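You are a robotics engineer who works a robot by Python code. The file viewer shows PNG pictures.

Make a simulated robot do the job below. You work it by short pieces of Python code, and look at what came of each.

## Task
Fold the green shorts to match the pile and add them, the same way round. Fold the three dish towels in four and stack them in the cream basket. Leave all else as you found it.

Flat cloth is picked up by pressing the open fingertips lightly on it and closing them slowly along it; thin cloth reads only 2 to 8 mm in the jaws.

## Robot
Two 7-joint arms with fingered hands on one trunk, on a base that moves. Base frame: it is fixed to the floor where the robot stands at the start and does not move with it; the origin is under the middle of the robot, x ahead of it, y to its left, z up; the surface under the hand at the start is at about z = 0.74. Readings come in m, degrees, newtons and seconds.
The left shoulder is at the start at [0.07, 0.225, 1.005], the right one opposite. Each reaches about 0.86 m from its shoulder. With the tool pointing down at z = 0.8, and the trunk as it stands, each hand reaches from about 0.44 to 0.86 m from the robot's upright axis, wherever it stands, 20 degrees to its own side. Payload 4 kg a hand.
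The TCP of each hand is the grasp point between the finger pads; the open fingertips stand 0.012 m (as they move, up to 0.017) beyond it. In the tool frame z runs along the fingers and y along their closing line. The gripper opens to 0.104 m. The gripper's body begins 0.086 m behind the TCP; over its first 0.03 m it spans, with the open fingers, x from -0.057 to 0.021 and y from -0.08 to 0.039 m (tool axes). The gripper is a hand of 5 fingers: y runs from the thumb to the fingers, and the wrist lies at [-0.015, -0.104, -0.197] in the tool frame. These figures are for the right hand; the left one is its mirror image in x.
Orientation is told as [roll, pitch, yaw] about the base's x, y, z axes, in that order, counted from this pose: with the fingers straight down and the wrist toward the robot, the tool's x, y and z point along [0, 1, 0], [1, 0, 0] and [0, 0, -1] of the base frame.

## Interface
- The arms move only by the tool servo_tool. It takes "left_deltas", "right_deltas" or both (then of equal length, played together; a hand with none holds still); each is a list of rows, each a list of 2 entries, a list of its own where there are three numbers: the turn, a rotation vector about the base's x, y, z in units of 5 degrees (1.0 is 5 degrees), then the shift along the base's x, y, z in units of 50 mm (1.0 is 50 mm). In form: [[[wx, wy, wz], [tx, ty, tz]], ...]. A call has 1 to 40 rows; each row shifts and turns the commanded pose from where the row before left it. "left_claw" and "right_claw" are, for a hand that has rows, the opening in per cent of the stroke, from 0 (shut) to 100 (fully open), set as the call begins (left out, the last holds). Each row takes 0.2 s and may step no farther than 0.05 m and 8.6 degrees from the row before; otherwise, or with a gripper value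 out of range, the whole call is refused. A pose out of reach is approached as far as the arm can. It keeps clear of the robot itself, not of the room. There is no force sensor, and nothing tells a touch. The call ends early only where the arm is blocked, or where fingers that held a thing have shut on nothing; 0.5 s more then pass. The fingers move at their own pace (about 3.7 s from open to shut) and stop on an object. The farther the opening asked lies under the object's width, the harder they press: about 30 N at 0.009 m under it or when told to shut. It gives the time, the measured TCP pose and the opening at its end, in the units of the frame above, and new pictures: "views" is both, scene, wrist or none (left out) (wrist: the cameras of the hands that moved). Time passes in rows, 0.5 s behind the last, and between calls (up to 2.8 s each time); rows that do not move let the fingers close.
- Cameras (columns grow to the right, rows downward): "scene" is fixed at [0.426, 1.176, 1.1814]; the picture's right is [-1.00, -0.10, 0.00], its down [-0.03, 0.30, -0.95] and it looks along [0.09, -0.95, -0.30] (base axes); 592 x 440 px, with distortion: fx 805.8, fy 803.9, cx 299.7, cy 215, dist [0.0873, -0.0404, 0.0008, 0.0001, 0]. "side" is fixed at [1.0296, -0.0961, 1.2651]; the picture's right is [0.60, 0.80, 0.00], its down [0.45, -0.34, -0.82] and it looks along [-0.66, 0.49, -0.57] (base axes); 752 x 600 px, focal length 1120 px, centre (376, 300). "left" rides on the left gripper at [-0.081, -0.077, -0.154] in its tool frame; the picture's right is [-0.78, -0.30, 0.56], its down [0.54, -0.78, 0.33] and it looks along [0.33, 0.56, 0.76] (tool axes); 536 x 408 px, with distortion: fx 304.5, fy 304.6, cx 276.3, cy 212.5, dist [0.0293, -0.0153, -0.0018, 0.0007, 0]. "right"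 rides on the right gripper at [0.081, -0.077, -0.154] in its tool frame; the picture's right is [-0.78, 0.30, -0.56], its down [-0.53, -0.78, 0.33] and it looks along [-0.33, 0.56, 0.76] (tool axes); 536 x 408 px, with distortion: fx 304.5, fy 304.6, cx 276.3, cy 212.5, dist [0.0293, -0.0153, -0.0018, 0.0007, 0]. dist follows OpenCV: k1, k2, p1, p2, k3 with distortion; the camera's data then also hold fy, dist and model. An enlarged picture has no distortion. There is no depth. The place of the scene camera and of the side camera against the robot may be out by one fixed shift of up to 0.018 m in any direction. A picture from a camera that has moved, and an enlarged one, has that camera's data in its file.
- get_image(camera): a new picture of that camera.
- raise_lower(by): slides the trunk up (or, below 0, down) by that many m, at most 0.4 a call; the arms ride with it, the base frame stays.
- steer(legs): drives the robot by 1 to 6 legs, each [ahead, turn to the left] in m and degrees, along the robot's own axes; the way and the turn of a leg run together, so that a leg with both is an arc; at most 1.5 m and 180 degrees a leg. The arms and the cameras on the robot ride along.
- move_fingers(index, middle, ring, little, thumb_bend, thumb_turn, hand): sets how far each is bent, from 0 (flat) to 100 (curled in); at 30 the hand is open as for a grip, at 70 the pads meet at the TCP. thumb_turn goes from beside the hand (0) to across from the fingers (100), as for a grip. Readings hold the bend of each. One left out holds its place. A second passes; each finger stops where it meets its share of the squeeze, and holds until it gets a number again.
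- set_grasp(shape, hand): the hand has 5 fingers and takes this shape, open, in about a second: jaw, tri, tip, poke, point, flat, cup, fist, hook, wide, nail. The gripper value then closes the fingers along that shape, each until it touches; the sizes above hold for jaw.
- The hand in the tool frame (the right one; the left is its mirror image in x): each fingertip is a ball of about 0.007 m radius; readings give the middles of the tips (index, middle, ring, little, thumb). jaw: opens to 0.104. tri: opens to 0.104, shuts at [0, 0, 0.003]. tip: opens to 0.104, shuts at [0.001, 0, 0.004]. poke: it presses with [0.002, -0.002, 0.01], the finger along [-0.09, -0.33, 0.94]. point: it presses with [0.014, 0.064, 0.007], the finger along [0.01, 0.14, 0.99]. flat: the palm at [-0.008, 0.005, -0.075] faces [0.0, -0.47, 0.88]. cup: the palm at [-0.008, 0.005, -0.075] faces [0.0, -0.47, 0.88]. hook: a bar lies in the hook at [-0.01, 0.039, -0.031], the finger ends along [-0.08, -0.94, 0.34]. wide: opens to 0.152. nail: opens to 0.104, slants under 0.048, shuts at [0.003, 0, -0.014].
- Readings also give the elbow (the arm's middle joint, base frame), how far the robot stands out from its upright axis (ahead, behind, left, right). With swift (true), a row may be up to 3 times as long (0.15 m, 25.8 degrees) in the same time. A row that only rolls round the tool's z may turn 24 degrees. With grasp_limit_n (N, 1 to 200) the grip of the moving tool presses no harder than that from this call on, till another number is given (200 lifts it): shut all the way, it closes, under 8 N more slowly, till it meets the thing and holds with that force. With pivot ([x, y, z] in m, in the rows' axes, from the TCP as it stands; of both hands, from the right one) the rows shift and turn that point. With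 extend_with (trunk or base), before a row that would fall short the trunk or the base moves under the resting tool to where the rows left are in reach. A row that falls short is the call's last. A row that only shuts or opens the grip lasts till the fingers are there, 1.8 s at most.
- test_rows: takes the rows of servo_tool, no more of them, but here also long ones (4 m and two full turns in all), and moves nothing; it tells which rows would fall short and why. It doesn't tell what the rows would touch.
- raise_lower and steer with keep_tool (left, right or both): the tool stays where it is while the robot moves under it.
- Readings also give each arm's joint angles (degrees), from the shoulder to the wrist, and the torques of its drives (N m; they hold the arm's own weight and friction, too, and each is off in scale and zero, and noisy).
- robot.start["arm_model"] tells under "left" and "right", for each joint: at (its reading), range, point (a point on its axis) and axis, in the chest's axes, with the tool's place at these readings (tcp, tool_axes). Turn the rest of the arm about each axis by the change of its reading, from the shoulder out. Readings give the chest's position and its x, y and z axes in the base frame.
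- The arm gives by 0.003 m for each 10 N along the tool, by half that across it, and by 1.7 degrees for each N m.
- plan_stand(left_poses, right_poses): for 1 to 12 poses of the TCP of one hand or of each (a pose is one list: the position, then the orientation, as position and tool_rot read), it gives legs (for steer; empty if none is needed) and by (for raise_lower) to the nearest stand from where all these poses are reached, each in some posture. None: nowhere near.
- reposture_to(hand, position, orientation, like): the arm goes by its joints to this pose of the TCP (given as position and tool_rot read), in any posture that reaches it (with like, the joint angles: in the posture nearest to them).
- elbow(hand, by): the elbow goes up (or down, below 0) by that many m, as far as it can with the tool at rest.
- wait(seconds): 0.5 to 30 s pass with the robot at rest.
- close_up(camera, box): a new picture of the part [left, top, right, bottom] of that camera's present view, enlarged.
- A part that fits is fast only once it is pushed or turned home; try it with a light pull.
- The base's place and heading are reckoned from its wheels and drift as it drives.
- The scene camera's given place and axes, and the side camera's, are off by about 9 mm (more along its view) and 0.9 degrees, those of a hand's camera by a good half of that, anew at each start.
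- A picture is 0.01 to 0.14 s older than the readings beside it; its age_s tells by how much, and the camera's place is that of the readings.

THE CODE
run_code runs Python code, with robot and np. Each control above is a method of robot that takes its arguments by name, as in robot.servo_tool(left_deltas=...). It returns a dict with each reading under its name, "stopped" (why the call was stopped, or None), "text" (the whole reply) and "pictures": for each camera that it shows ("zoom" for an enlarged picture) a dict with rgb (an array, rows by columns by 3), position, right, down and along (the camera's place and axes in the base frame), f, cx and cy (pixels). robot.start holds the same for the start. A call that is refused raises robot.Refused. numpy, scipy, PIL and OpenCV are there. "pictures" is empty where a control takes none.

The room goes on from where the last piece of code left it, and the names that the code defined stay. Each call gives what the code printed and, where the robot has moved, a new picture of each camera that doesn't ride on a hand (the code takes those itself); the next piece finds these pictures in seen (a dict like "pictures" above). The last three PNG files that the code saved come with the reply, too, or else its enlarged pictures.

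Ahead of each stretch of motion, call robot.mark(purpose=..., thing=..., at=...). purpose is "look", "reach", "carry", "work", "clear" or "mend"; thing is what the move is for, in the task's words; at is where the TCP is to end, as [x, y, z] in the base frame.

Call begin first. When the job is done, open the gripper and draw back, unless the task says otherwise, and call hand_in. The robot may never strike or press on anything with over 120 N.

Request:
begin()

```text
The code runs in /workdir/runs/start0.
time_s: 0.0
left_position: [0.3614, 0.3618, 0.8771]
left_tool_rot: [-0.1, -0.1, -0.1]
left_gripper_width: 0.1037
left_shape: jaw
left_bend: [30.0, 30.0, 30.0, 30.0, 30.0, 97.0]
left_fingertips: [[-0.0053, 0.0576, 0.0028], [0.0105, 0.0587, 0.0042], [0.0278, 0.06, -0.0001], [0.0431, 0.0577, -0.0186], [-0.0002, -0.0584, 0.0023]]
left_joint angles: [-1.8, 62.6, 36.6, 141.4, 72.3, -102.7, 32.3]
left_joint torques: [4.67, 12.1, 4.39, 0.03, -0.45, 0.66, -0.06]
left_elbow: [0.082, 0.523, 0.8629]
right_position: [0.5997, -0.0254, 0.9635]
right_tool_rot: [0.0, 0.0, 0.0]
right_gripper_width: 0.1037
right_shape: jaw
right_bend: [30.0, 30.0, 30.0, 30.0, 30.0, 97.0]
right_fingertips: [[0.0059, 0.0584, 0.0032], [-0.0108, 0.0586, 0.0039], [-0.0278, 0.0588, 0.0004], [-0.0437, 0.0566, -0.0197], [-0.0003, -0.0597, 0.0018]]
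right_joint angles: [95.6, 17.7, -69.9, 87.9, 59.6, -97.3, 62.9]
right_joint torques: [16.92, 0.77, 6.15, -0.84, -0.6, 0.45, -0.02]
right_elbow: [0.388, -0.307, 1.043]
trunk travel left (down, up): [-0.5, 0.44]
robot x, y, heading: [0.0024, 0.0042, 0.2]
stands out: [0.68, 0.27, 0.6, 0.38]
chest position: [0.0002, 0.0003, 1.0052]
chest axes: [[1.0, 0.0, -0.0002], [0.0, 1.0, -0.0002], [0.0002, 0.0002, 1.0]]
at 0 s; pictures: scene, side
```

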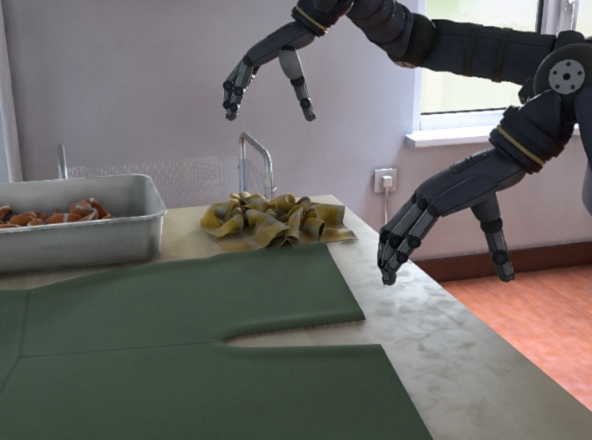

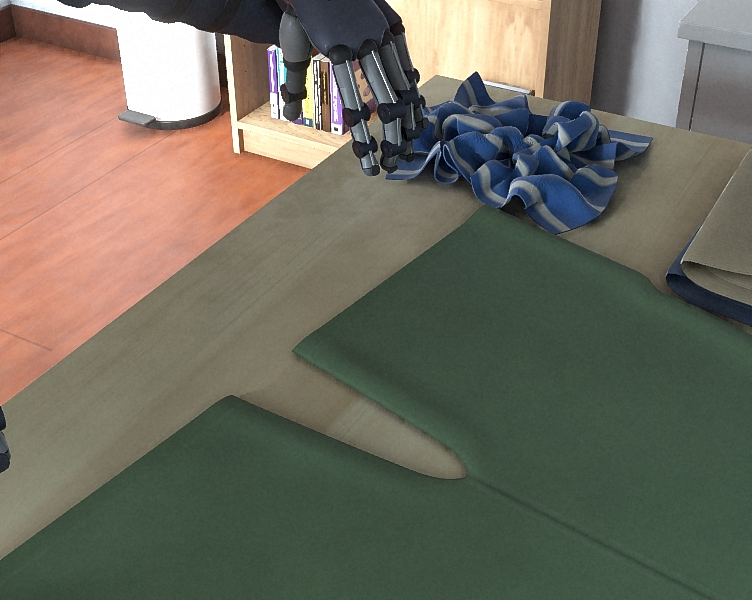

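```python
from PIL import Image
import json
print(robot.start.keys())
print(robot.start['arm_model'])
pics={}
for c in ['left','right','scene','side']:
    r=robot.get_image(camera=c)
    p=r['pictures'][c]
    pics[c]=p
    print(c,{k:v for k,v in p.items() if k!='rgb'})
    if c in ['left','right']:
        Image.fromarray(p['rgb']).resize((1072,816),Image.LANCZOS).save(c+'.png')
```

```text
dict_keys(['stopped', 'text', 'time_s', 'left_position', 'left_tool_rot', 'left_gripper_width', 'left_shape', 'left_bend', 'left_fingertips', 'left_joint angles', 'left_joint torques', 'left_elbow', 'right_position', 'right_tool_rot', 'right_gripper_width', 'right_shape', 'right_bend', 'right_fingertips', 'right_joint angles', 'right_joint torques', 'right_elbow', 'trunk travel left (down, up)', 'robot x, y, heading', 'stands out', 'chest position', 'chest axes', 'pictures', 'arm_model'])
{'left': {'at': [-1.83, 62.55, 36.56, 141.38, 72.35, -102.72, 32.33], 'range': [[-66.0, 170.0], [-23.0, 147.0], [-147.0, 147.0], [2.0, 144.0], [-164.0, 164.0], [-115.0, 115.0], [-172.0, 172.0]], 'point': [[0.0698, 0.1548, 0.0001], [0.0698, 0.2248, 0.0001], [0.0684, 0.3127, -0.0455], [0.0814, 0.5232, -0.1418], [0.1459, 0.4868, -0.0729], [0.2562, 0.3767, 0.0691], [0.2894, 0.3766, 0.0253]], 'axis': [[0.0, -1.0, -0.0002], [0.9995, 0.0, -0.0318], [0.0147, -0.8875, 0.4606], [0.5727, -0.3701, -0.7314], [-0.523, 0.5221, -0.6737], [-0.4278, -0.8444, -0.3223], [-0.6039, 0.0018, 0.797]], 'slides': [False, False, False, False, False, False, False], 'tcp': [0.3611, 0.3614, -0.1278], 'tool_axes': [[0.0018, 1.0, -0.0008], [1.0, -0.0018, 0.0026], [0.0026, -0.0008, -1.0]]}, 'right': {'at': [95.62, 17.7, -69.87, 87.89, 59.64, -97.3, 62.88], 'range': [[-66.0, 170.0], [-23.0, 147.0], [-147.0, 147.0], [2.0, 144.0], [-164.0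, 164.0], [-115.0, 115.0], [-172.0, 172.0]], 'point': [[0.0698, -0.1552, 0.0001], [0.0698, -0.2252, 0.0], [0.1637, -0.2553, 0.0093], [0.3877, -0.3076, 0.0383], [0.4348, -0.2268, 0.077], [0.4949, -0.0408, 0.1558], [0.528, -0.0408, 0.1118]], 'axis': [[0.0, -1.0, -0.0002], [0.0981, 0.0002, -0.9952], [0.948, -0.3041, 0.0934], [-0.1962, -0.328, 0.9241], [0.2851, 0.8826, 0.3738], [0.7103, -0.4564, 0.5358], [0.6021, -0.0002, -0.7984]], 'slides': [False, False, False, False, False, False, False], 'tcp': [0.5994, -0.0258, -0.0414], 'tool_axes': [[0.0006, 1.0, 0.0002], [1.0, -0.0006, 0.0004], [0.0004, 0.0002, -1.0]]}}
left {'position': array([0.2836, 0.2804, 1.0315]), 'right': array([-0.2963, -0.7752, -0.5579]), 'down': array([-0.7746,  0.5368, -0.3346]), 'along': array([ 0.5588,  0.3329, -0.7595]), 'f': 304.5, 'cx': 276.3, 'cy': 212.5, 'fy': 304.6, 'dist': array([ 0.0293, -0.0153, -0.0018,  0.0007,  0.    ]), 'model': 'radial', 'age_s': 0.027}
right {'position': array([0.5228, 0.0564, 1.1182]), 'right': array([ 0.2948, -0.7772,  0.556 ]), 'down': array([-0.7773, -0.5334, -0.3335]), 'along': array([ 0.5557, -0.3338, -0.7614]), 'f': 304.5, 'cx': 276.3, 'cy': 212.5, 'fy': 304.6, 'dist': array([ 0.0293, -0.0153, -0.0018,  0.0007,  0.    ]), 'model': 'radial', 'age_s': 0.054}
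scene {'position': array([0.426 , 1.176 , 1.1814]), 'right': array([-0.9951, -0.0985,  0.    ]), 'down': array([-0.0299,  0.3022, -0.9528]), 'along': array([ 0.0938, -0.9481, -0.3037]), 'f': 805.8, 'cx': 299.7, 'cy': 215.0, 'fy': 803.9, 'dist': array([ 0.0873, -0.0404,  0.0008,  0.0001,  0.    ]), 'model': 'radial', 'age_s': 0.033}
side {'position': array([ 1.0296, -0.0961,  1.2651]), 'right': array([0.6002, 0.7999, 0.    ]), 'down': array([ 0.4545, -0.341 , -0.8229]), 'along': array([-0.6582,  0.4939, -0.5682]), 'f': 1119.6, 'cx': 376.0, 'cy': 300.0, 'age_s': 0.051}
at 0 s; pictures: left.png, right.png
```

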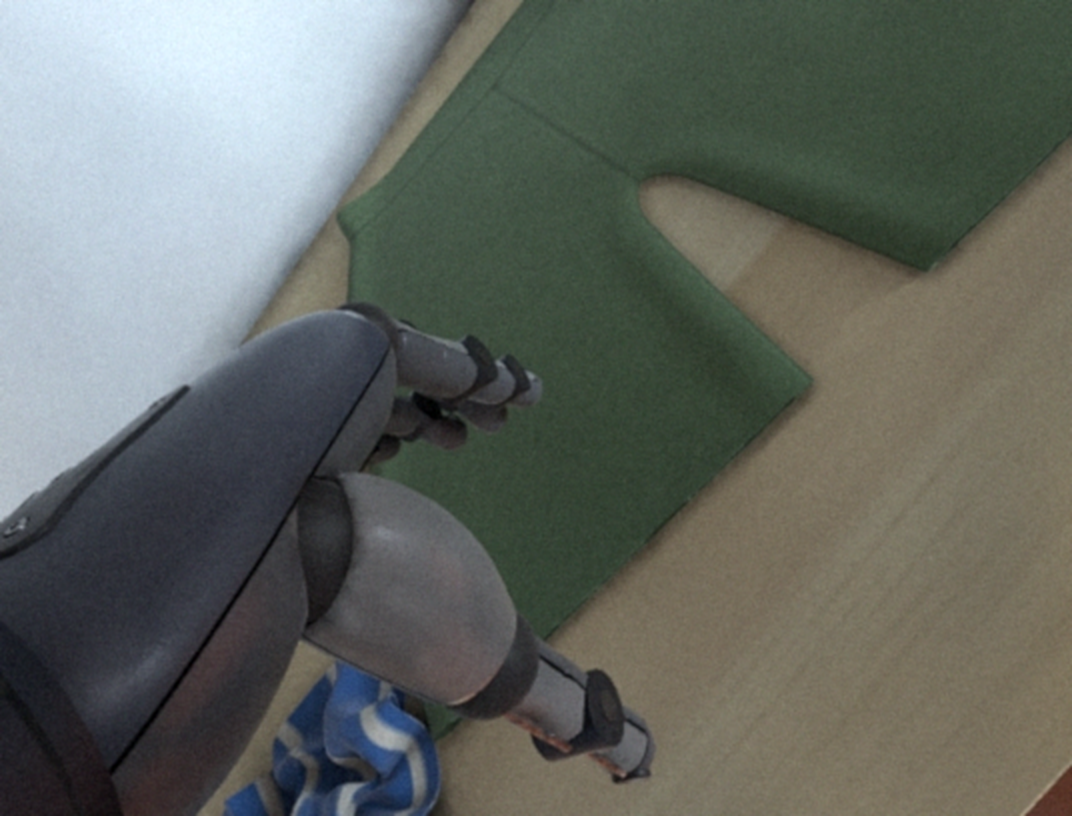

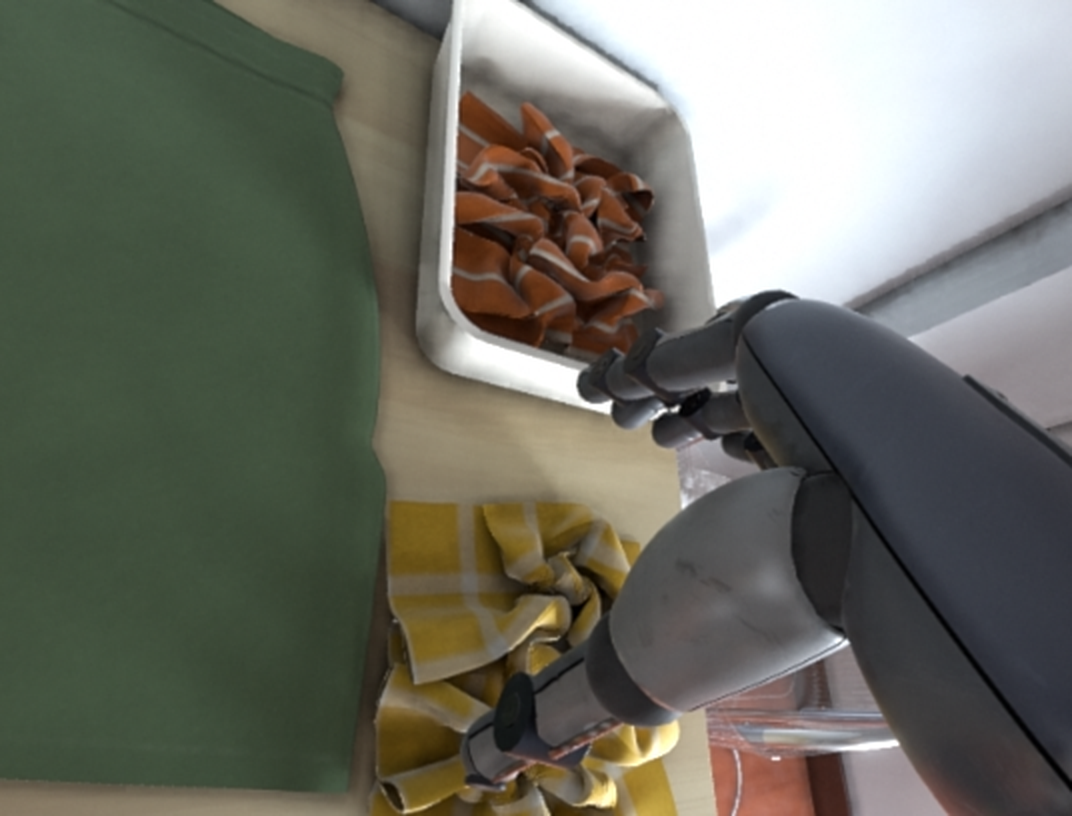

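```python
import cv2
from scipy.spatial.transform import Rotation as Rot
def proj(p,X):
    X=np.asarray(X,float); d=X-p['position']
    x=d@p['right']; y=d@p['down']; z=d@p['along']
    zz=np.where(z>1e-3,z,np.nan)
    a=x/zz;b=y/zz
    if p.get('dist') is not None:
        k1,k2,p1,p2,k3=p['dist']; r2=a*a+b*b
        bad=r2>1.8
        f=1+k1*r2+k2*r2*r2+k3*r2**3
        a,b=a*f+2*p1*a*b+p2*(r2+2*a*a), b*f+p1*(r2+2*b*b)+2*p2*a*b
        a=np.where(bad,np.nan,a)
    return np.stack([p['cx']+p['f']*a,p['cy']+p.get('fy',p['f'])*b],-1)
def ray(p,u,v):
    a=(u-p['cx'])/p['f'];b=(v-p['cy'])/p.get('fy',p['f'])
    if p.get('dist') is not None:
        q=cv2.undistortPoints(np.array([[[a,b]]],float),np.eye(3),np.array(p['dist'],float))[0,0];a,b=q
    d=p['along']+a*p['right']+b*p['down'];return d/np.linalg.norm(d)
def hit(p,u,v,z=0.74):
    d=ray(p,u,v);return p['position']+d*(z-p['position'][2])/d[2]
def tri(obs):
    A=np.zeros((3,3));b=np.zeros(3)
    for p,u,v in obs:
        d=ray(p,u,v);M=np.eye(3)-np.outer(d,d);A+=M;b+=M@p['position']
    X=np.linalg.solve(A,b)
    return X,[round(float(np.linalg.norm(np.cross(X-p['position'],ray(p,u,v)))),4) for p,u,v in obs]
def ortho(p,z=0.74,xr=(0.15,1.15),yr=(-0.75,0.85),s=800,grid=True,gain=1.0):
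    xs=np.arange(xr[1],xr[0],-1/s);ys=np.arange(yr[1],yr[0],-1/s)
    X,Y=np.meshgrid(xs,ys,indexing='ij')
    uv=proj(p,np.stack([X,Y,np.full_like(X,z)],-1))
    uv=np.nan_to_num(uv,nan=-100).astype(np.float32)
    im=cv2.remap(np.ascontiguousarray(p['rgb']),uv[...,0],uv[...,1],cv2.INTER_CUBIC)
    if gain!=1: im=np.clip(im*float(gain),0,255).astype(np.uint8)
    if grid:
        ov=im.copy()
        for x in np.arange(np.ceil(xr[0]*10)/10,xr[1],0.1):
            r=int(round((xr[1]-x)*s));cv2.line(ov,(0,r),(im.shape[1],r),(255,255,255),1)
        for y in np.arange(np.ceil(yr[0]*10)/10,yr[1],0.1):
            c=int(round((yr[1]-y)*s));cv2.line(ov,(c,0),(c,im.shape[0]),(255,255,255),1)
        im=cv2.addWeighted(im,0.75,ov,0.25,0)
        for x in np.arange(np.ceil(xr[0]*10)/10,xr[1],0.1):
            r=int(round((xr[1]-x)*s));cv2.putText(im,'%.1f'%x,(2,r-2),0,0.45,(255,255,0),1)
        for y in np.arange(np.ceil(yr[0]*10)/10,yr[1],0.1):
            c=int(round((yr[1]-y)*s));cv2.putText(im,'%.1f'%y,(c+2,12),0,0.45,(255,255,0),1)
    return im
def save(im,n): Image.fromarray(im).save(n+'.png')
save(np.vstack([ortho(pics['left'],s=600),ortho(pics['right'],s=600)]),'o1')
save(np.vstack([ortho(pics['side'],s=600),ortho(pics['scene'],s=600)]),'o2')
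pics0=pics
```

```text
at 0 s; pictures: o1.png, o2.png
```

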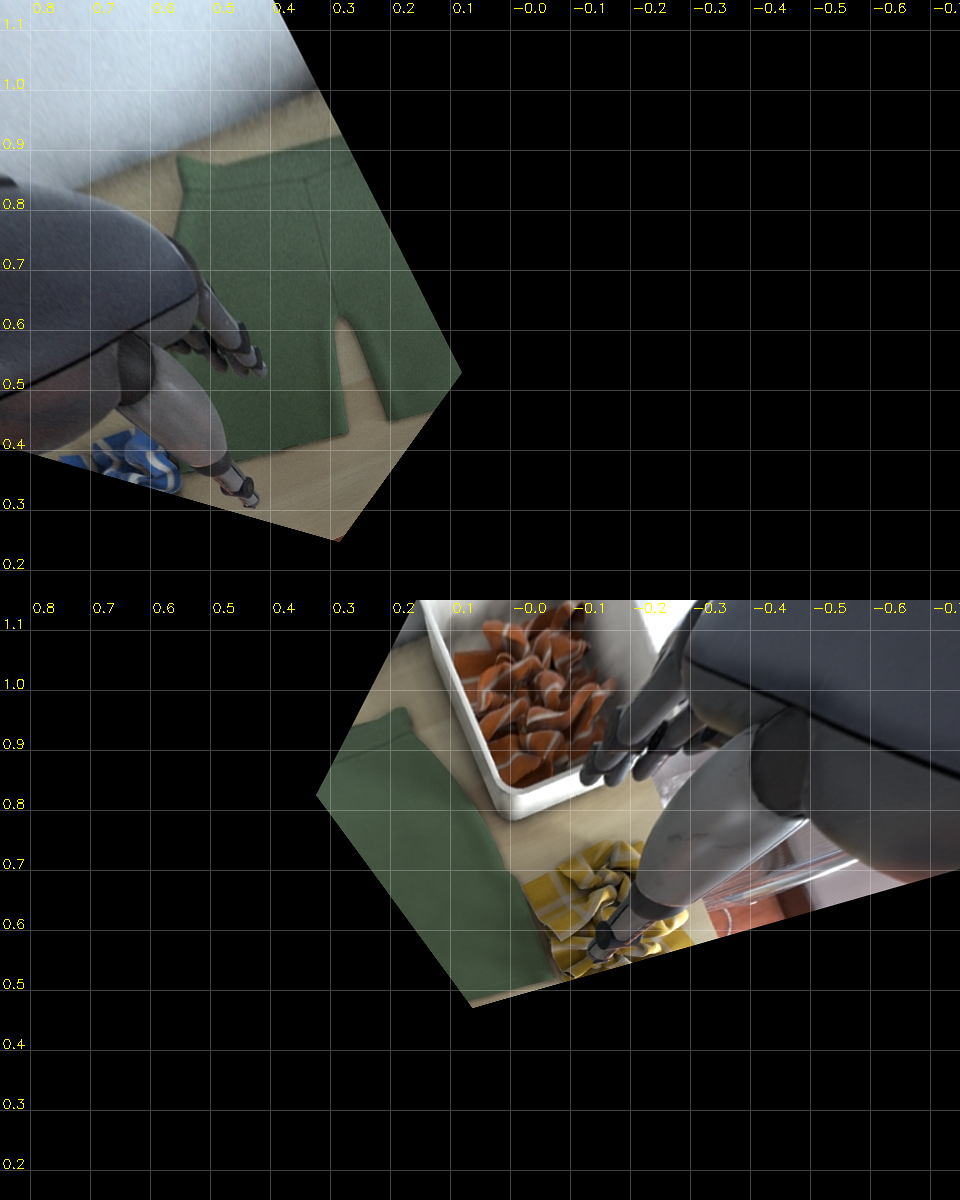

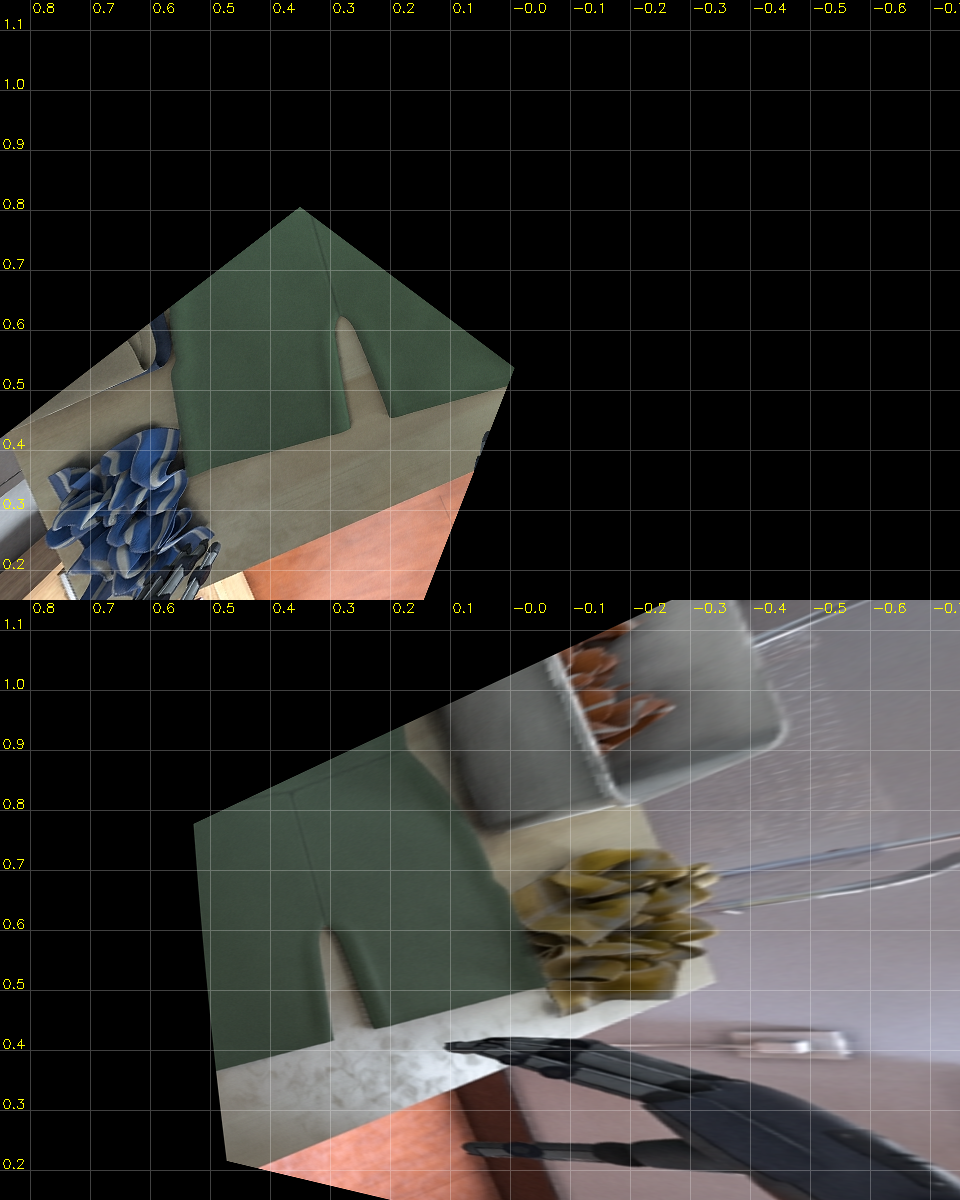

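```python
r=robot.close_up(camera='side',box=[600,120,752,340]); save(r['pictures']['zoom']['rgb'],'z1')
r=robot.close_up(camera='side',box=[370,50,670,260]); save(r['pictures']['zoom']['rgb'],'z2')
r=robot.close_up(camera='scene',box=[0,120,380,300]); save(r['pictures']['zoom']['rgb'],'z3')
print(r['text'])
```

```text
1.57 times; it has an f, cx and cy of its own
at 0 s; pictures: z1.png, z2.png, z3.png
```

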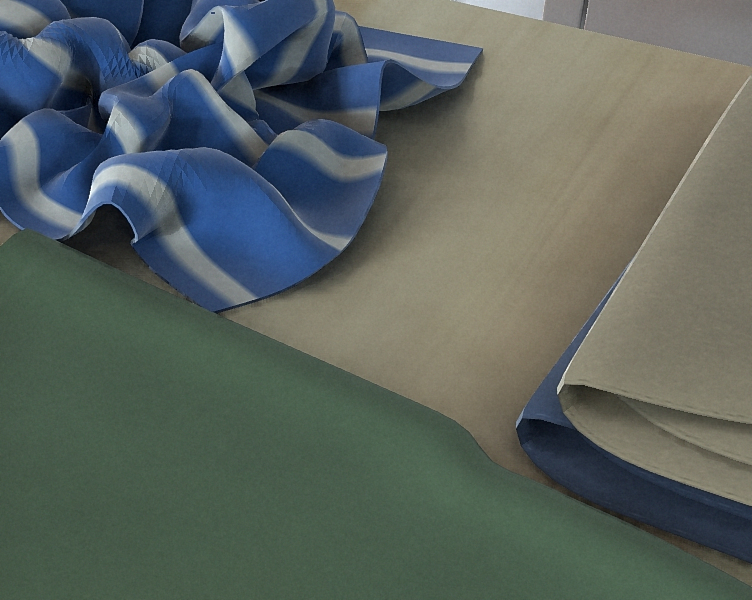

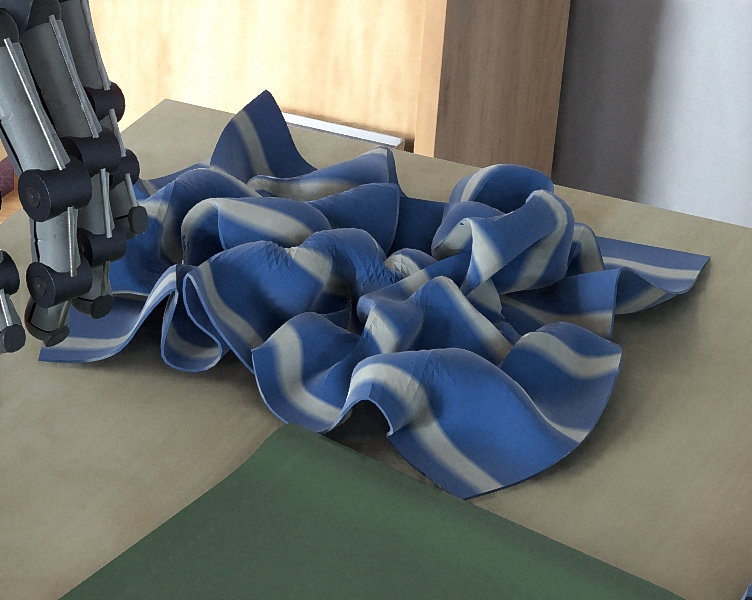

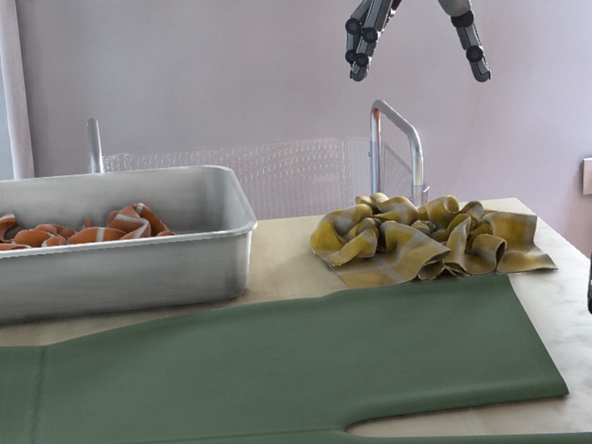

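```python
R0=np.array([[0,1,0],[1,0,0],[0,0,-1.]]).T
def RR(rpy): return Rot.from_euler('xyz',rpy,degrees=True).as_matrix()@R0
def rpy(R): return Rot.from_matrix(R@R0.T).as_euler('xyz',degrees=True)
# table frame
a=hit(pics0['side'],0,406);b=hit(pics0['side'],437,75);c=hit(pics0['side'],752,144)
a2=hit(pics0['scene'],333,194);b2=hit(pics0['scene'],592,413)
print(a,b,c,a2,b2)
print(np.degrees(np.arctan2(*(b-a)[[1,0]]))-90,np.degrees(np.arctan2(*(c-b)[[1,0]])),np.degrees(np.arctan2(*(b2-a2)[[1,0]]))-90)
TH=22.5
Tm=Rot.from_euler('z',TH,degrees=True).as_matrix()
def B(u,v,z): return Tm@np.array([u,v,z],float)
def T(X): return np.asarray(X,float)@Tm
def RT(yaw=0,pitch=0,roll=0): return RR([roll,pitch,yaw+TH])
S={k:v for k,v in robot.start.items()}
def upd(r):
    for k,v in r.items():
        if k not in('pictures','text'): S[k]=v
    return r
def pose(h): return np.array(S[h+'_position'],float),RR(S[h+'_tool_rot'])
def rows_from(poses,start):
    p,R=start;rows=[]
    for q,Q in poses:
        w=Rot.from_matrix(Q@R.T).as_rotvec(degrees=True)/5
        rows.append([[float(x) for x in w],[float(x) for x in (q-p)/0.05]]);p,R=q,Q
    return rows
def lerp(a,b,t):
    w=Rot.from_matrix(b[1]@a[1].T).as_rotvec()
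    return a[0]+(b[0]-a[0])*t,Rot.from_rotvec(w*t).as_matrix()@a[1]
def nsteps(a,b,step=0.04,rs=7):
    return max(1,int(np.ceil(max(np.linalg.norm(b[0]-a[0])/step,np.degrees(Rot.from_matrix(b[1]@a[1].T).magnitude())/rs)-1e-6)))
def seg(a,b,n=None,step=0.04,rs=7):
    n=n or nsteps(a,b,step,rs)
    return [lerp(a,b,(i+1)/n) for i in range(n)]
tg=(B(0.60,0.53,1.0),RT(0))
P=seg(pose('left'),tg)
print(robot.test_rows(left_deltas=rows_from(P,pose('left')))['text'])
print(T(a),T(b),T(c),T(a2),T(b2))
```

```text
[0.36582904 0.06073808 0.74      ] [0.09517406 0.6938588  0.74      ] [0.42760098 0.84175553 0.74      ] [ 0.51064344 -0.34391526  0.74      ] [0.20397667 0.42475264 0.74      ]
23.146391774900536 23.98428063282694 21.749959857411866
every row is in reach
left fingertips at the last pose, as now bent (base frame): [[0.407, 0.735, 0.997], [0.402, 0.751, 0.996], [0.396, 0.767, 1.0], [0.387, 0.78, 1.019], [0.297, 0.696, 0.998]]
[ 0.36122542 -0.08388204  0.74      ] [0.35345763 0.60462041 0.74      ] [0.71717769 0.6140449  0.74      ] [ 0.34016235 -0.51315105  0.74      ] [0.35099566 0.31436178 0.74      ]
at 0 s; pictures: scene, side
```

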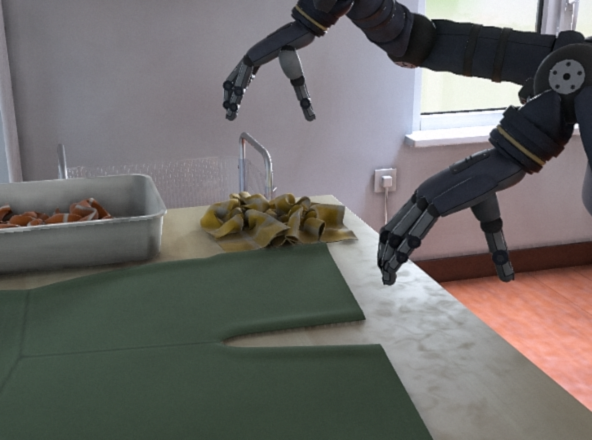

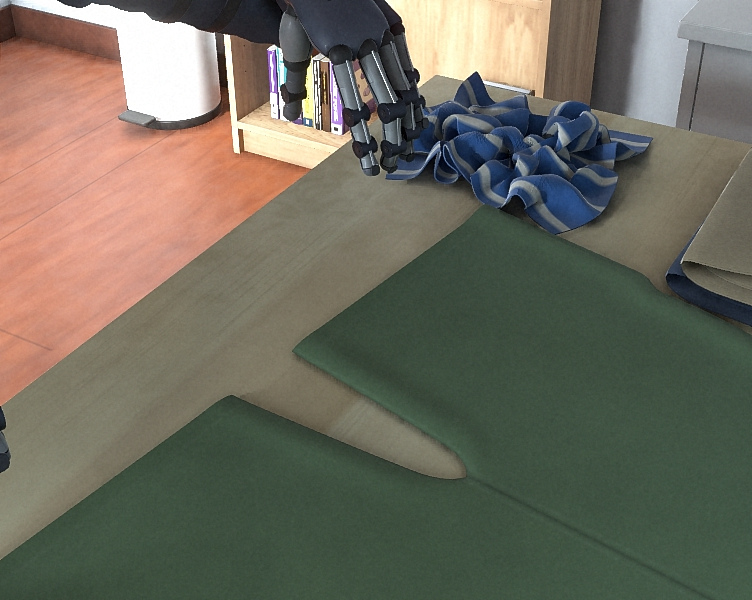

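```python
CMD={'left':pose('left'),'right':pose('right')}
def play(L=None,Rr=None,lc=None,rc=None,**kw):
    n=max(len(L) if L else 0,len(Rr) if Rr else 0)
    if L: L=list(L)+[L[-1]]*(n-len(L))
    if Rr: Rr=list(Rr)+[Rr[-1]]*(n-len(Rr))
    for i in range(0,n,40):
        a=dict(kw)
        if L:
            a['left_deltas']=rows_from(L[i:i+40],CMD['left'])
            if lc is not None:a['left_claw']=lc
        if Rr:
            a['right_deltas']=rows_from(Rr[i:i+40],CMD['right'])
            if rc is not None:a['right_claw']=rc
        r=upd(robot.servo_tool(**a))
        if L:CMD['left']=L[i:i+40][-1]
        if Rr:CMD['right']=Rr[i:i+40][-1]
        if r['stopped']:
            print('STOPPED',r['stopped'])
            for h in CMD: CMD[h]=pose(h)
            break
    st(); return r
def st():
    for h in ['left','right']:
        p,R=pose(h);print(h,'T',T(p).round(4),'rpy',(rpy(R)-[0,0,TH]).round(1),'w',S[h+'_gripper_width'],'err',(T(p-CMD[h][0])*1000).round(1),'q',S[h+'_joint angles'],'elb',T(S[h+'_elbow']).round(2))
    print('t',S['time_s'],'chest',T(S['chest position']).round(3))
def test(L=None,Rr=None):
    a={}
    n=max(len(L) if L else 0,len(Rr) if Rr else 0)
    if L: a['left_deltas']=rows_from(list(L)+[L[-1]]*(n-len(L)),CMD['left'])
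    if Rr: a['right_deltas']=rows_from(list(Rr)+[Rr[-1]]*(n-len(Rr)),CMD['right'])
    print(robot.test_rows(**a)['text'])
def img(c,big=True):
    p=robot.get_image(camera=c)['pictures'][c];pics[c]=p
    if big: Image.fromarray(p['rgb']).resize((p['rgb'].shape[1]*2,p['rgb'].shape[0]*2),Image.LANCZOS).save(c+'.png')
    return p
def orthoT(p,z=0.74,ur=(0.25,1.15),vr=(-0.6,0.7),s=800,grid=True,gain=1.0,gs=0.1):
    q=dict(p)
    for k in['position','right','down','along']: q[k]=T(p[k])
    return ortho(q,z,ur,vr,s,grid,gain)
pics=dict(pics0)
tg=(B(0.60,0.37,1.0),RT(40))
P=seg(CMD['left'],tg); test(P)
```

```text
every row is in reach
left fingertips at the last pose, as now bent (base frame): [[0.445, 0.62, 0.998], [0.43, 0.629, 0.997], [0.415, 0.637, 1.001], [0.401, 0.642, 1.02], [0.385, 0.519, 0.999]]
at 0 s; pictures: scene, side
```

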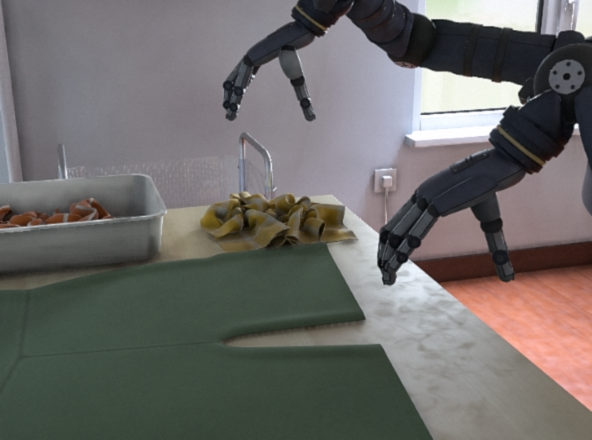

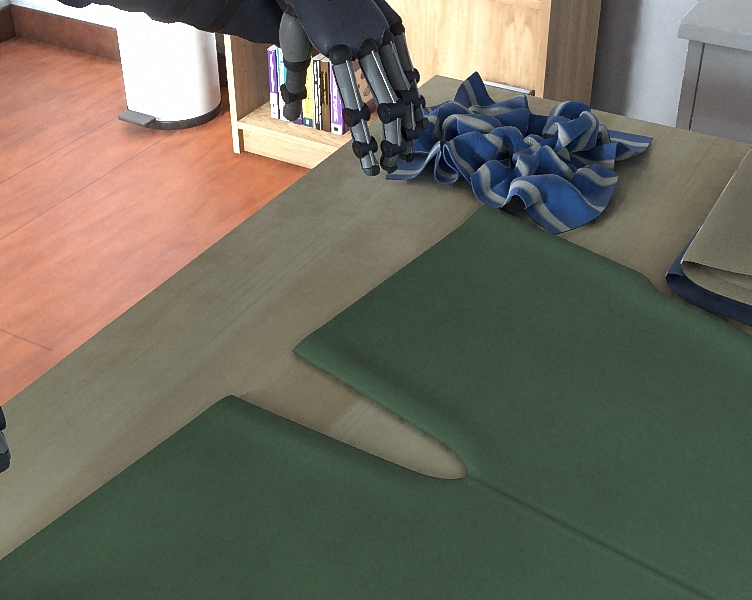

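```python
robot.mark(purpose='look',thing='the pile',at=[float(x) for x in tg[0]])
play(L=P)
p=img('left'); save(orthoT(p,z=0.77,ur=(0.5,1.15),vr=(0,0.75),s=1200),'o1')
```

```text
left T [0.6002 0.3702 1.0013] rpy [ 0.2  0.1 40.1] w 0.1037 err [0.2 0.2 1.3] q [-3.2, 95.7, 34.0, 102.9, 65.4, -107.3, 65.3] elb [0.29 0.48 1.05]
right T [ 0.5445 -0.253   0.9633] rpy [  0.    0.  -22.5] w 0.1037 err [ 0.2 -0.1 -0.2] q [95.7, 17.7, -69.9, 87.8, 59.7, -97.3, 62.8] elb [ 0.24 -0.43  1.04]
t 2.3 chest [0.    0.    1.004]
at 2 s; pictures: scene, side, left.png, o1.png
```

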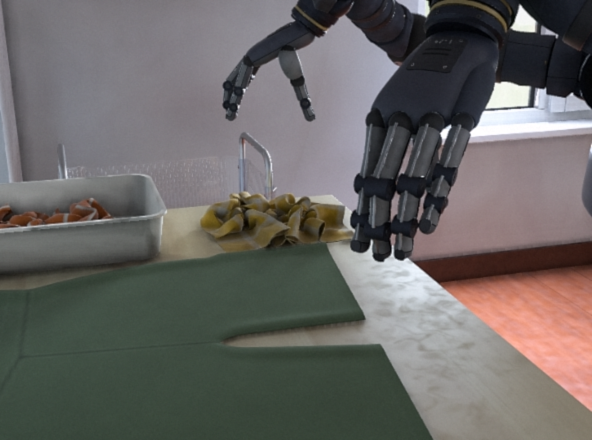

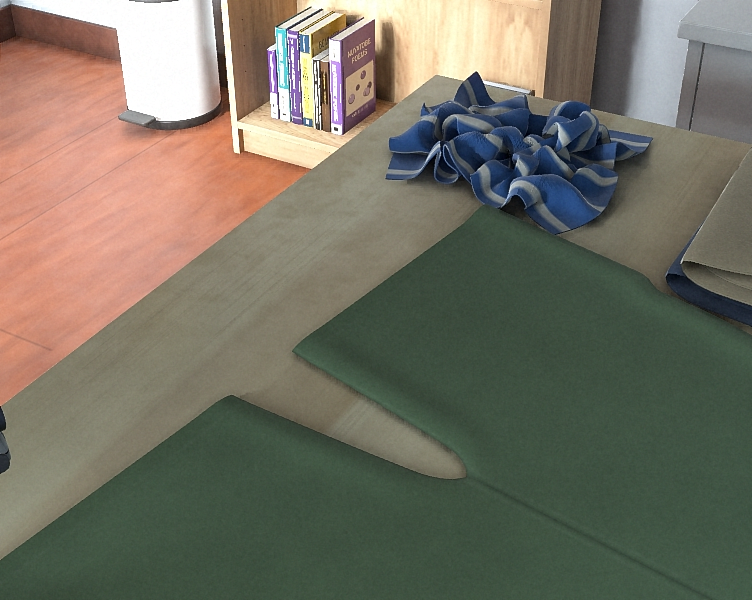

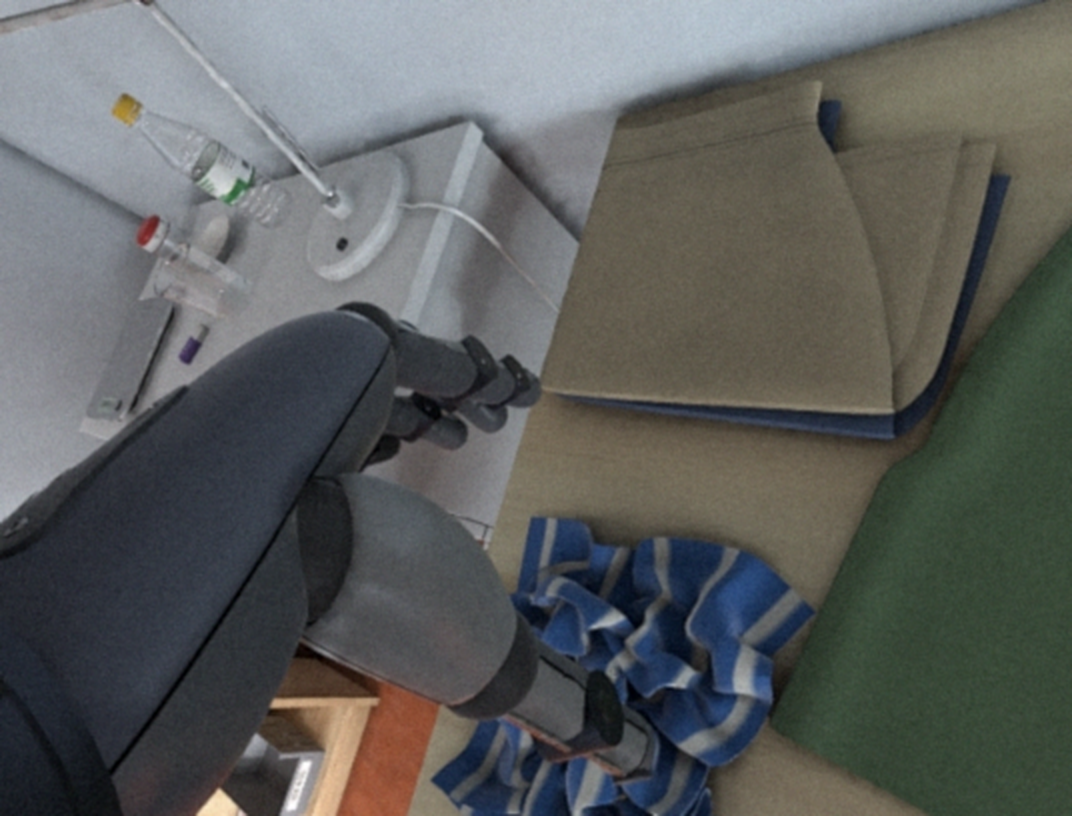

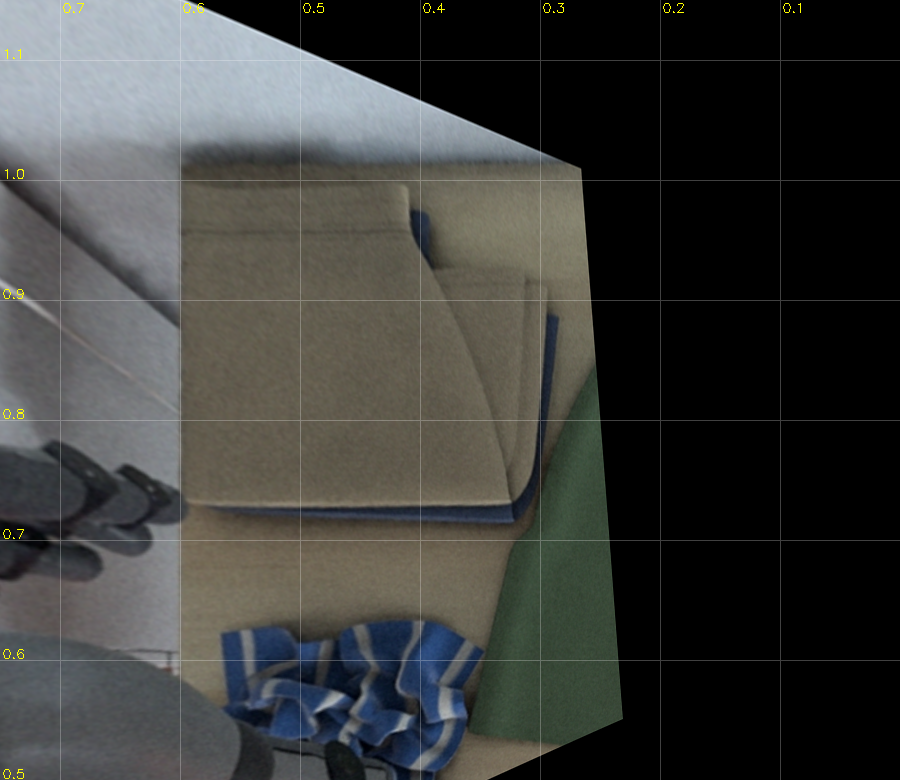

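```python
r=robot.close_up(camera='side',box=[200,310,350,430]); save(r['pictures']['zoom']['rgb'],'z1')
r=robot.close_up(camera='left',box=[370,20,536,240]); save(cv2.resize(r['pictures']['zoom']['rgb'],None,fx=2,fy=2),'z2')
r=robot.close_up(camera='side',box=[640,230,752,340]); save(r['pictures']['zoom']['rgb'],'z3')
pics_pile=pics['left']
```

```text
at 2 s; pictures: z1.png, z2.png, z3.png
```

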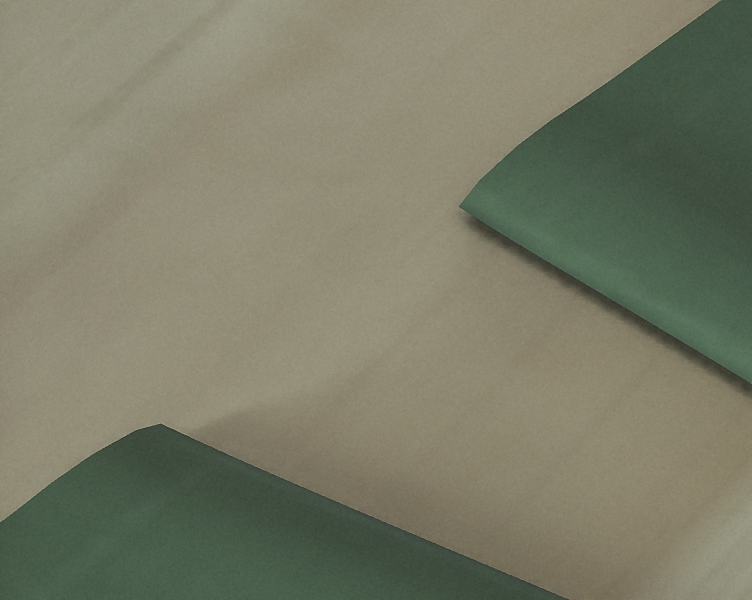

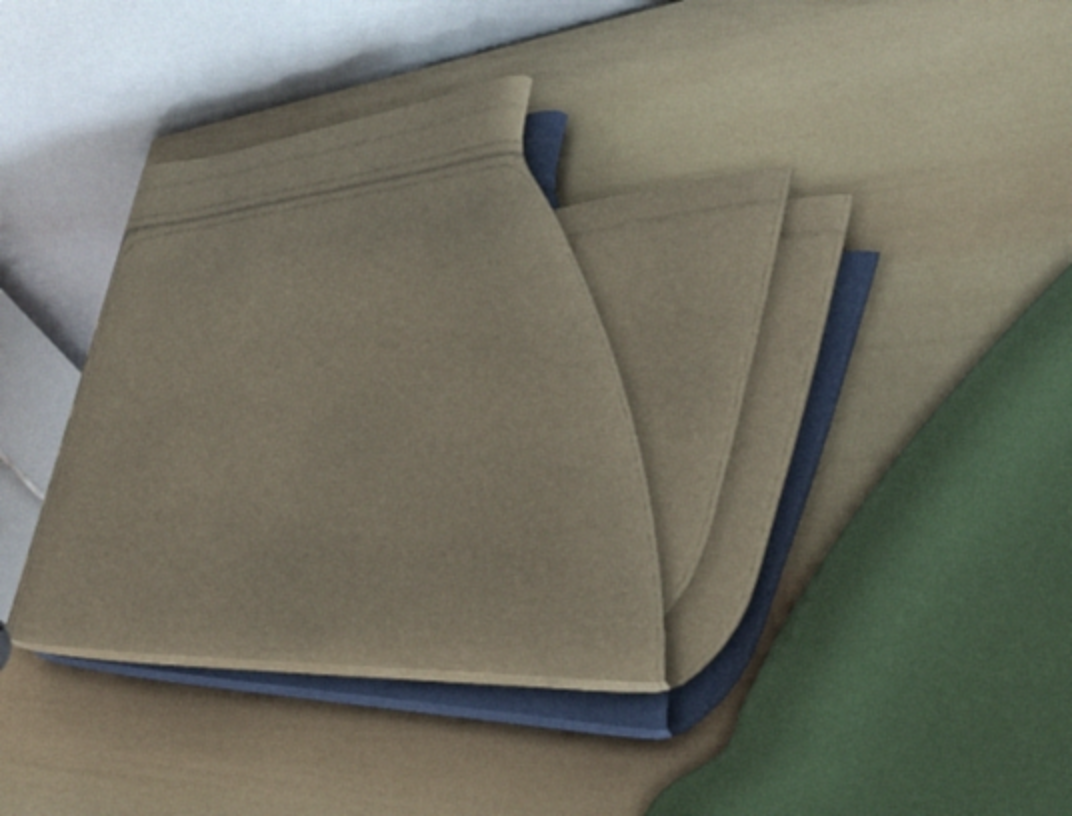

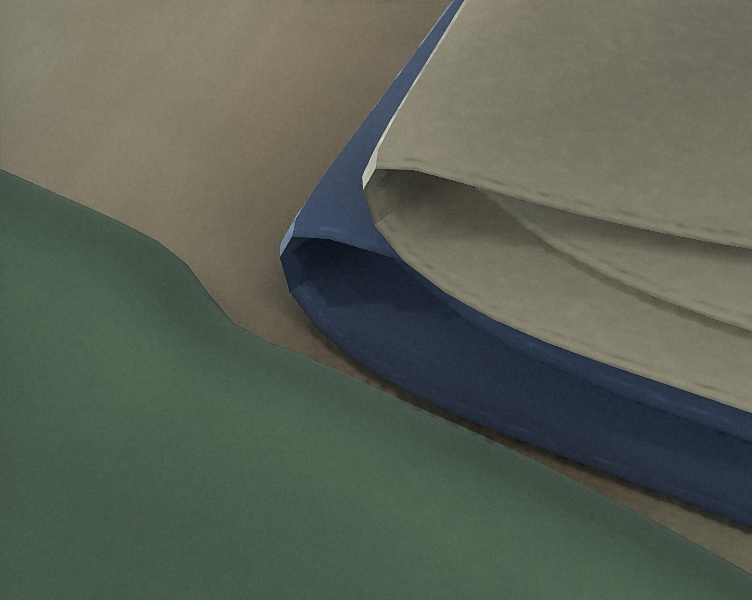

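```python
sd=pics0['side']
for nm,o in [('khaki corner',[(sd,681,261),(pics_pile,446,206)]),('navy',[(sd,667,275),(pics_pile,446,218)]),('blue corner',[(sd,556,234),(pics_pile,408,304)]),('blue c2',[(sd,652,137),(pics_pile,266,258.5)]),('hem',[(sd,484,206),(pics_pile,386,362)]),
  ('hem in L',[(sd,292,351),(pics0['left'],406.5,191)]),('hem in R',[(sd,232,395),(pics0['left'],466,135)]),('crotch',[(sd,467,474),(pics0['left'],320,90)]),
  ('hem in L',[(sd,292,351),(pics0['scene'],381,345)]),('hem in R',[(sd,232,395),(pics0['scene'],365,320)]),('crotch',[(sd,467,474),(pics0['scene'],222,342)])]:
    X,e=tri(o);print(nm,T(X).round(4),e)
AM=robot.start['arm_model']
def fk(h,q):
    m=AM[h];Rm=np.eye(3);t=np.zeros(3);pts=[];axs=[]
    for i in range(7):
        ax=np.array(m['axis'][i]);ax/=np.linalg.norm(ax);pt=np.array(m['point'][i])
        pts.append(Rm@pt+t);axs.append(Rm@ax)
        Ri=Rot.from_rotvec(ax*np.radians(q[i]-m['at'][i])).as_matrix()
        t=Rm@(pt-Ri@pt)+t;Rm=Rm@Ri
    return Rm@np.array(m['tcp'])+t,Rm@np.array(m['tool_axes']).T,np.array(pts),np.array(axs)
p,R,pts,axs=fk('left',S['left_joint angles']);print(p+S['chest position'],rpy(R),S['left_position'],pts[3]+S['chest position'],S['left_elbow'])
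print(np.linalg.norm(pts[3]-pts[1]),np.linalg.norm(pts[5]-pts[3]),np.linalg.norm(pts[6]-pts[5]),R.T@(pts[5]-p),R.T@(pts[6]-p))
def ik(h,p,R,q0,it=60,margin=3):
    q=np.array(q0,float);rg=np.array(AM[h]['range']);lo=rg[:,0]+margin;hi=rg[:,1]-margin;mid=(lo+hi)/2
    for k in range(it):
        pp,RR_,pts,axs=fk(h,q)
        e=np.r_[p-pp,0.2*Rot.from_matrix(R@RR_.T).as_rotvec()]
        if np.linalg.norm(e)<3e-4:break
        J=np.vstack([np.cross(axs,pp-pts).T,0.2*axs.T])
        w=np.ones(7)
        for _ in range(3):
            Jw=J*w;dq=w*(Jw.T@np.linalg.solve(Jw@Jw.T+2e-4*np.eye(6),e))
            dq=np.degrees(dq);dq*=min(1,20/max(1e-6,abs(dq).max()))
            bad=((q+dq>hi)&(q>=hi-1e-6))|((q+dq<lo)&(q<=lo+1e-6))
            if not (bad&(w>0)).any():break
            w[bad]=0
        q=np.clip(q+dq,lo,hi)
    return q,np.linalg.norm(e),pts[3]
for pz in [(B(0.28,0.40,0.92),RT(-90)),(B(0.30,0.42,0.92),RT(-80)),(B(0.33,0.42,0.92),RT(-70))]:
    test(seg(CMD['left'],pz))
```

```text
khaki corner [0.7333 0.3258 0.7609] [0.0012, 0.0012]
navy [0.7237 0.3267 0.7432] [0.0013, 0.0013]
blue corner [0.6105 0.3544 0.734 ] [0.0005, 0.0005]
blue c2 [0.6221 0.5894 0.7356] [0.003, 0.003]
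hem [0.5342 0.3663 0.7349] [0.0027, 0.0027]
hem in L [0.5025 0.0842 0.7349] [0.0001, 0.0001]
hem in R [0.4934 0.0142 0.7358] [0.0027, 0.0027]
crotch [0.6852 0.0238 0.7411] [0.0005, 0.0005]
hem in L [0.4916 0.0956 0.7264] [0.0035, 0.0035]
hem in R [0.4849 0.0254 0.7277] [0.0031, 0.0031]
crotch [0.6773 0.0362 0.7299] [0.003, 0.003]
[0.41281458 0.57159366 1.0014534 ] [ 0.20232725  0.07340876 62.53807302] [0.4129, 0.5717, 1.0013] [0.08904751 0.55226027 1.04761927] [0.089, 0.552, 1.047]
0.3306248032652141 0.3106386549506677 0.05496080421536779 [ 0.0149587  -0.10441391 -0.19718625] [ 0.01494846 -0.0713293  -0.15329858]
every row is in reach
left fingertips at the last pose, as now bent (base frame): [[0.121, 0.42, 0.918], [0.138, 0.426, 0.917], [0.154, 0.432, 0.921], [0.166, 0.44, 0.94], [0.082, 0.531, 0.919]]
every row is in reach
left fingertips at the last pose, as now bent (base frame): [[0.142, 0.451, 0.918], [0.156, 0.459, 0.917], [0.171, 0.467, 0.921], [0.182, 0.478, 0.94], [0.084, 0.553, 0.919]]
every row is in reach
left fingertips at the last pose, as now bent (base frame): [[0.179, 0.467, 0.918], [0.192, 0.478, 0.917], [0.205, 0.488, 0.921], [0.214, 0.501, 0.94], [0.104, 0.557, 0.919]]
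at 2 s; pictures: scene, side
```

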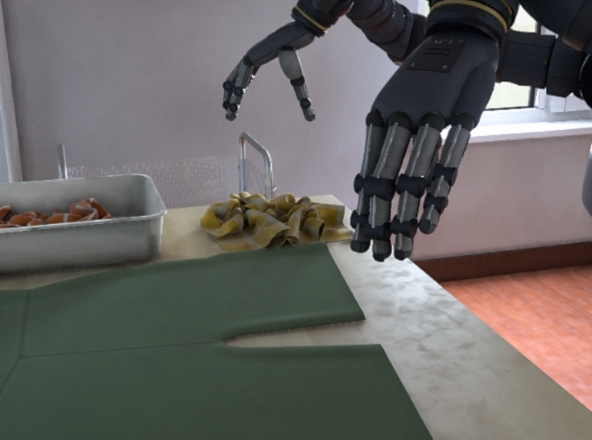

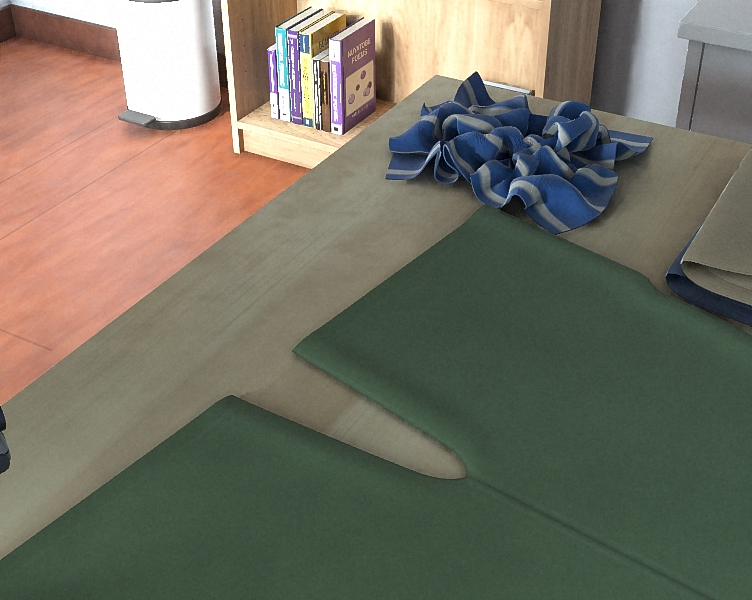

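```python
tg=(B(0.28,0.42,0.90),RT(-85))
robot.mark(purpose='look',thing='room for the base at the table',at=[float(x) for x in tg[0]])
play(L=seg(CMD['left'],tg,rs=8))
p=img('left');pics_base=p
```

```text
left T [0.2792 0.4198 0.9008] rpy [  0.3  -0.1 -85. ] w 0.1037 err [-0.8 -0.2  0.8] q [97.8, 142.9, -72.7, 114.6, 132.9, -108.2, -77.0] elb [0.   0.47 0.98]
right T [ 0.5445 -0.2526  0.9637] rpy [  0.    0.  -22.5] w 0.1037 err [0.2 0.4 0.2] q [95.5, 17.7, -69.9, 87.9, 59.6, -97.2, 62.9] elb [ 0.24 -0.43  1.04]
t 7.0 chest [0.    0.    1.006]
at 7 s; pictures: scene, side, left.png
```

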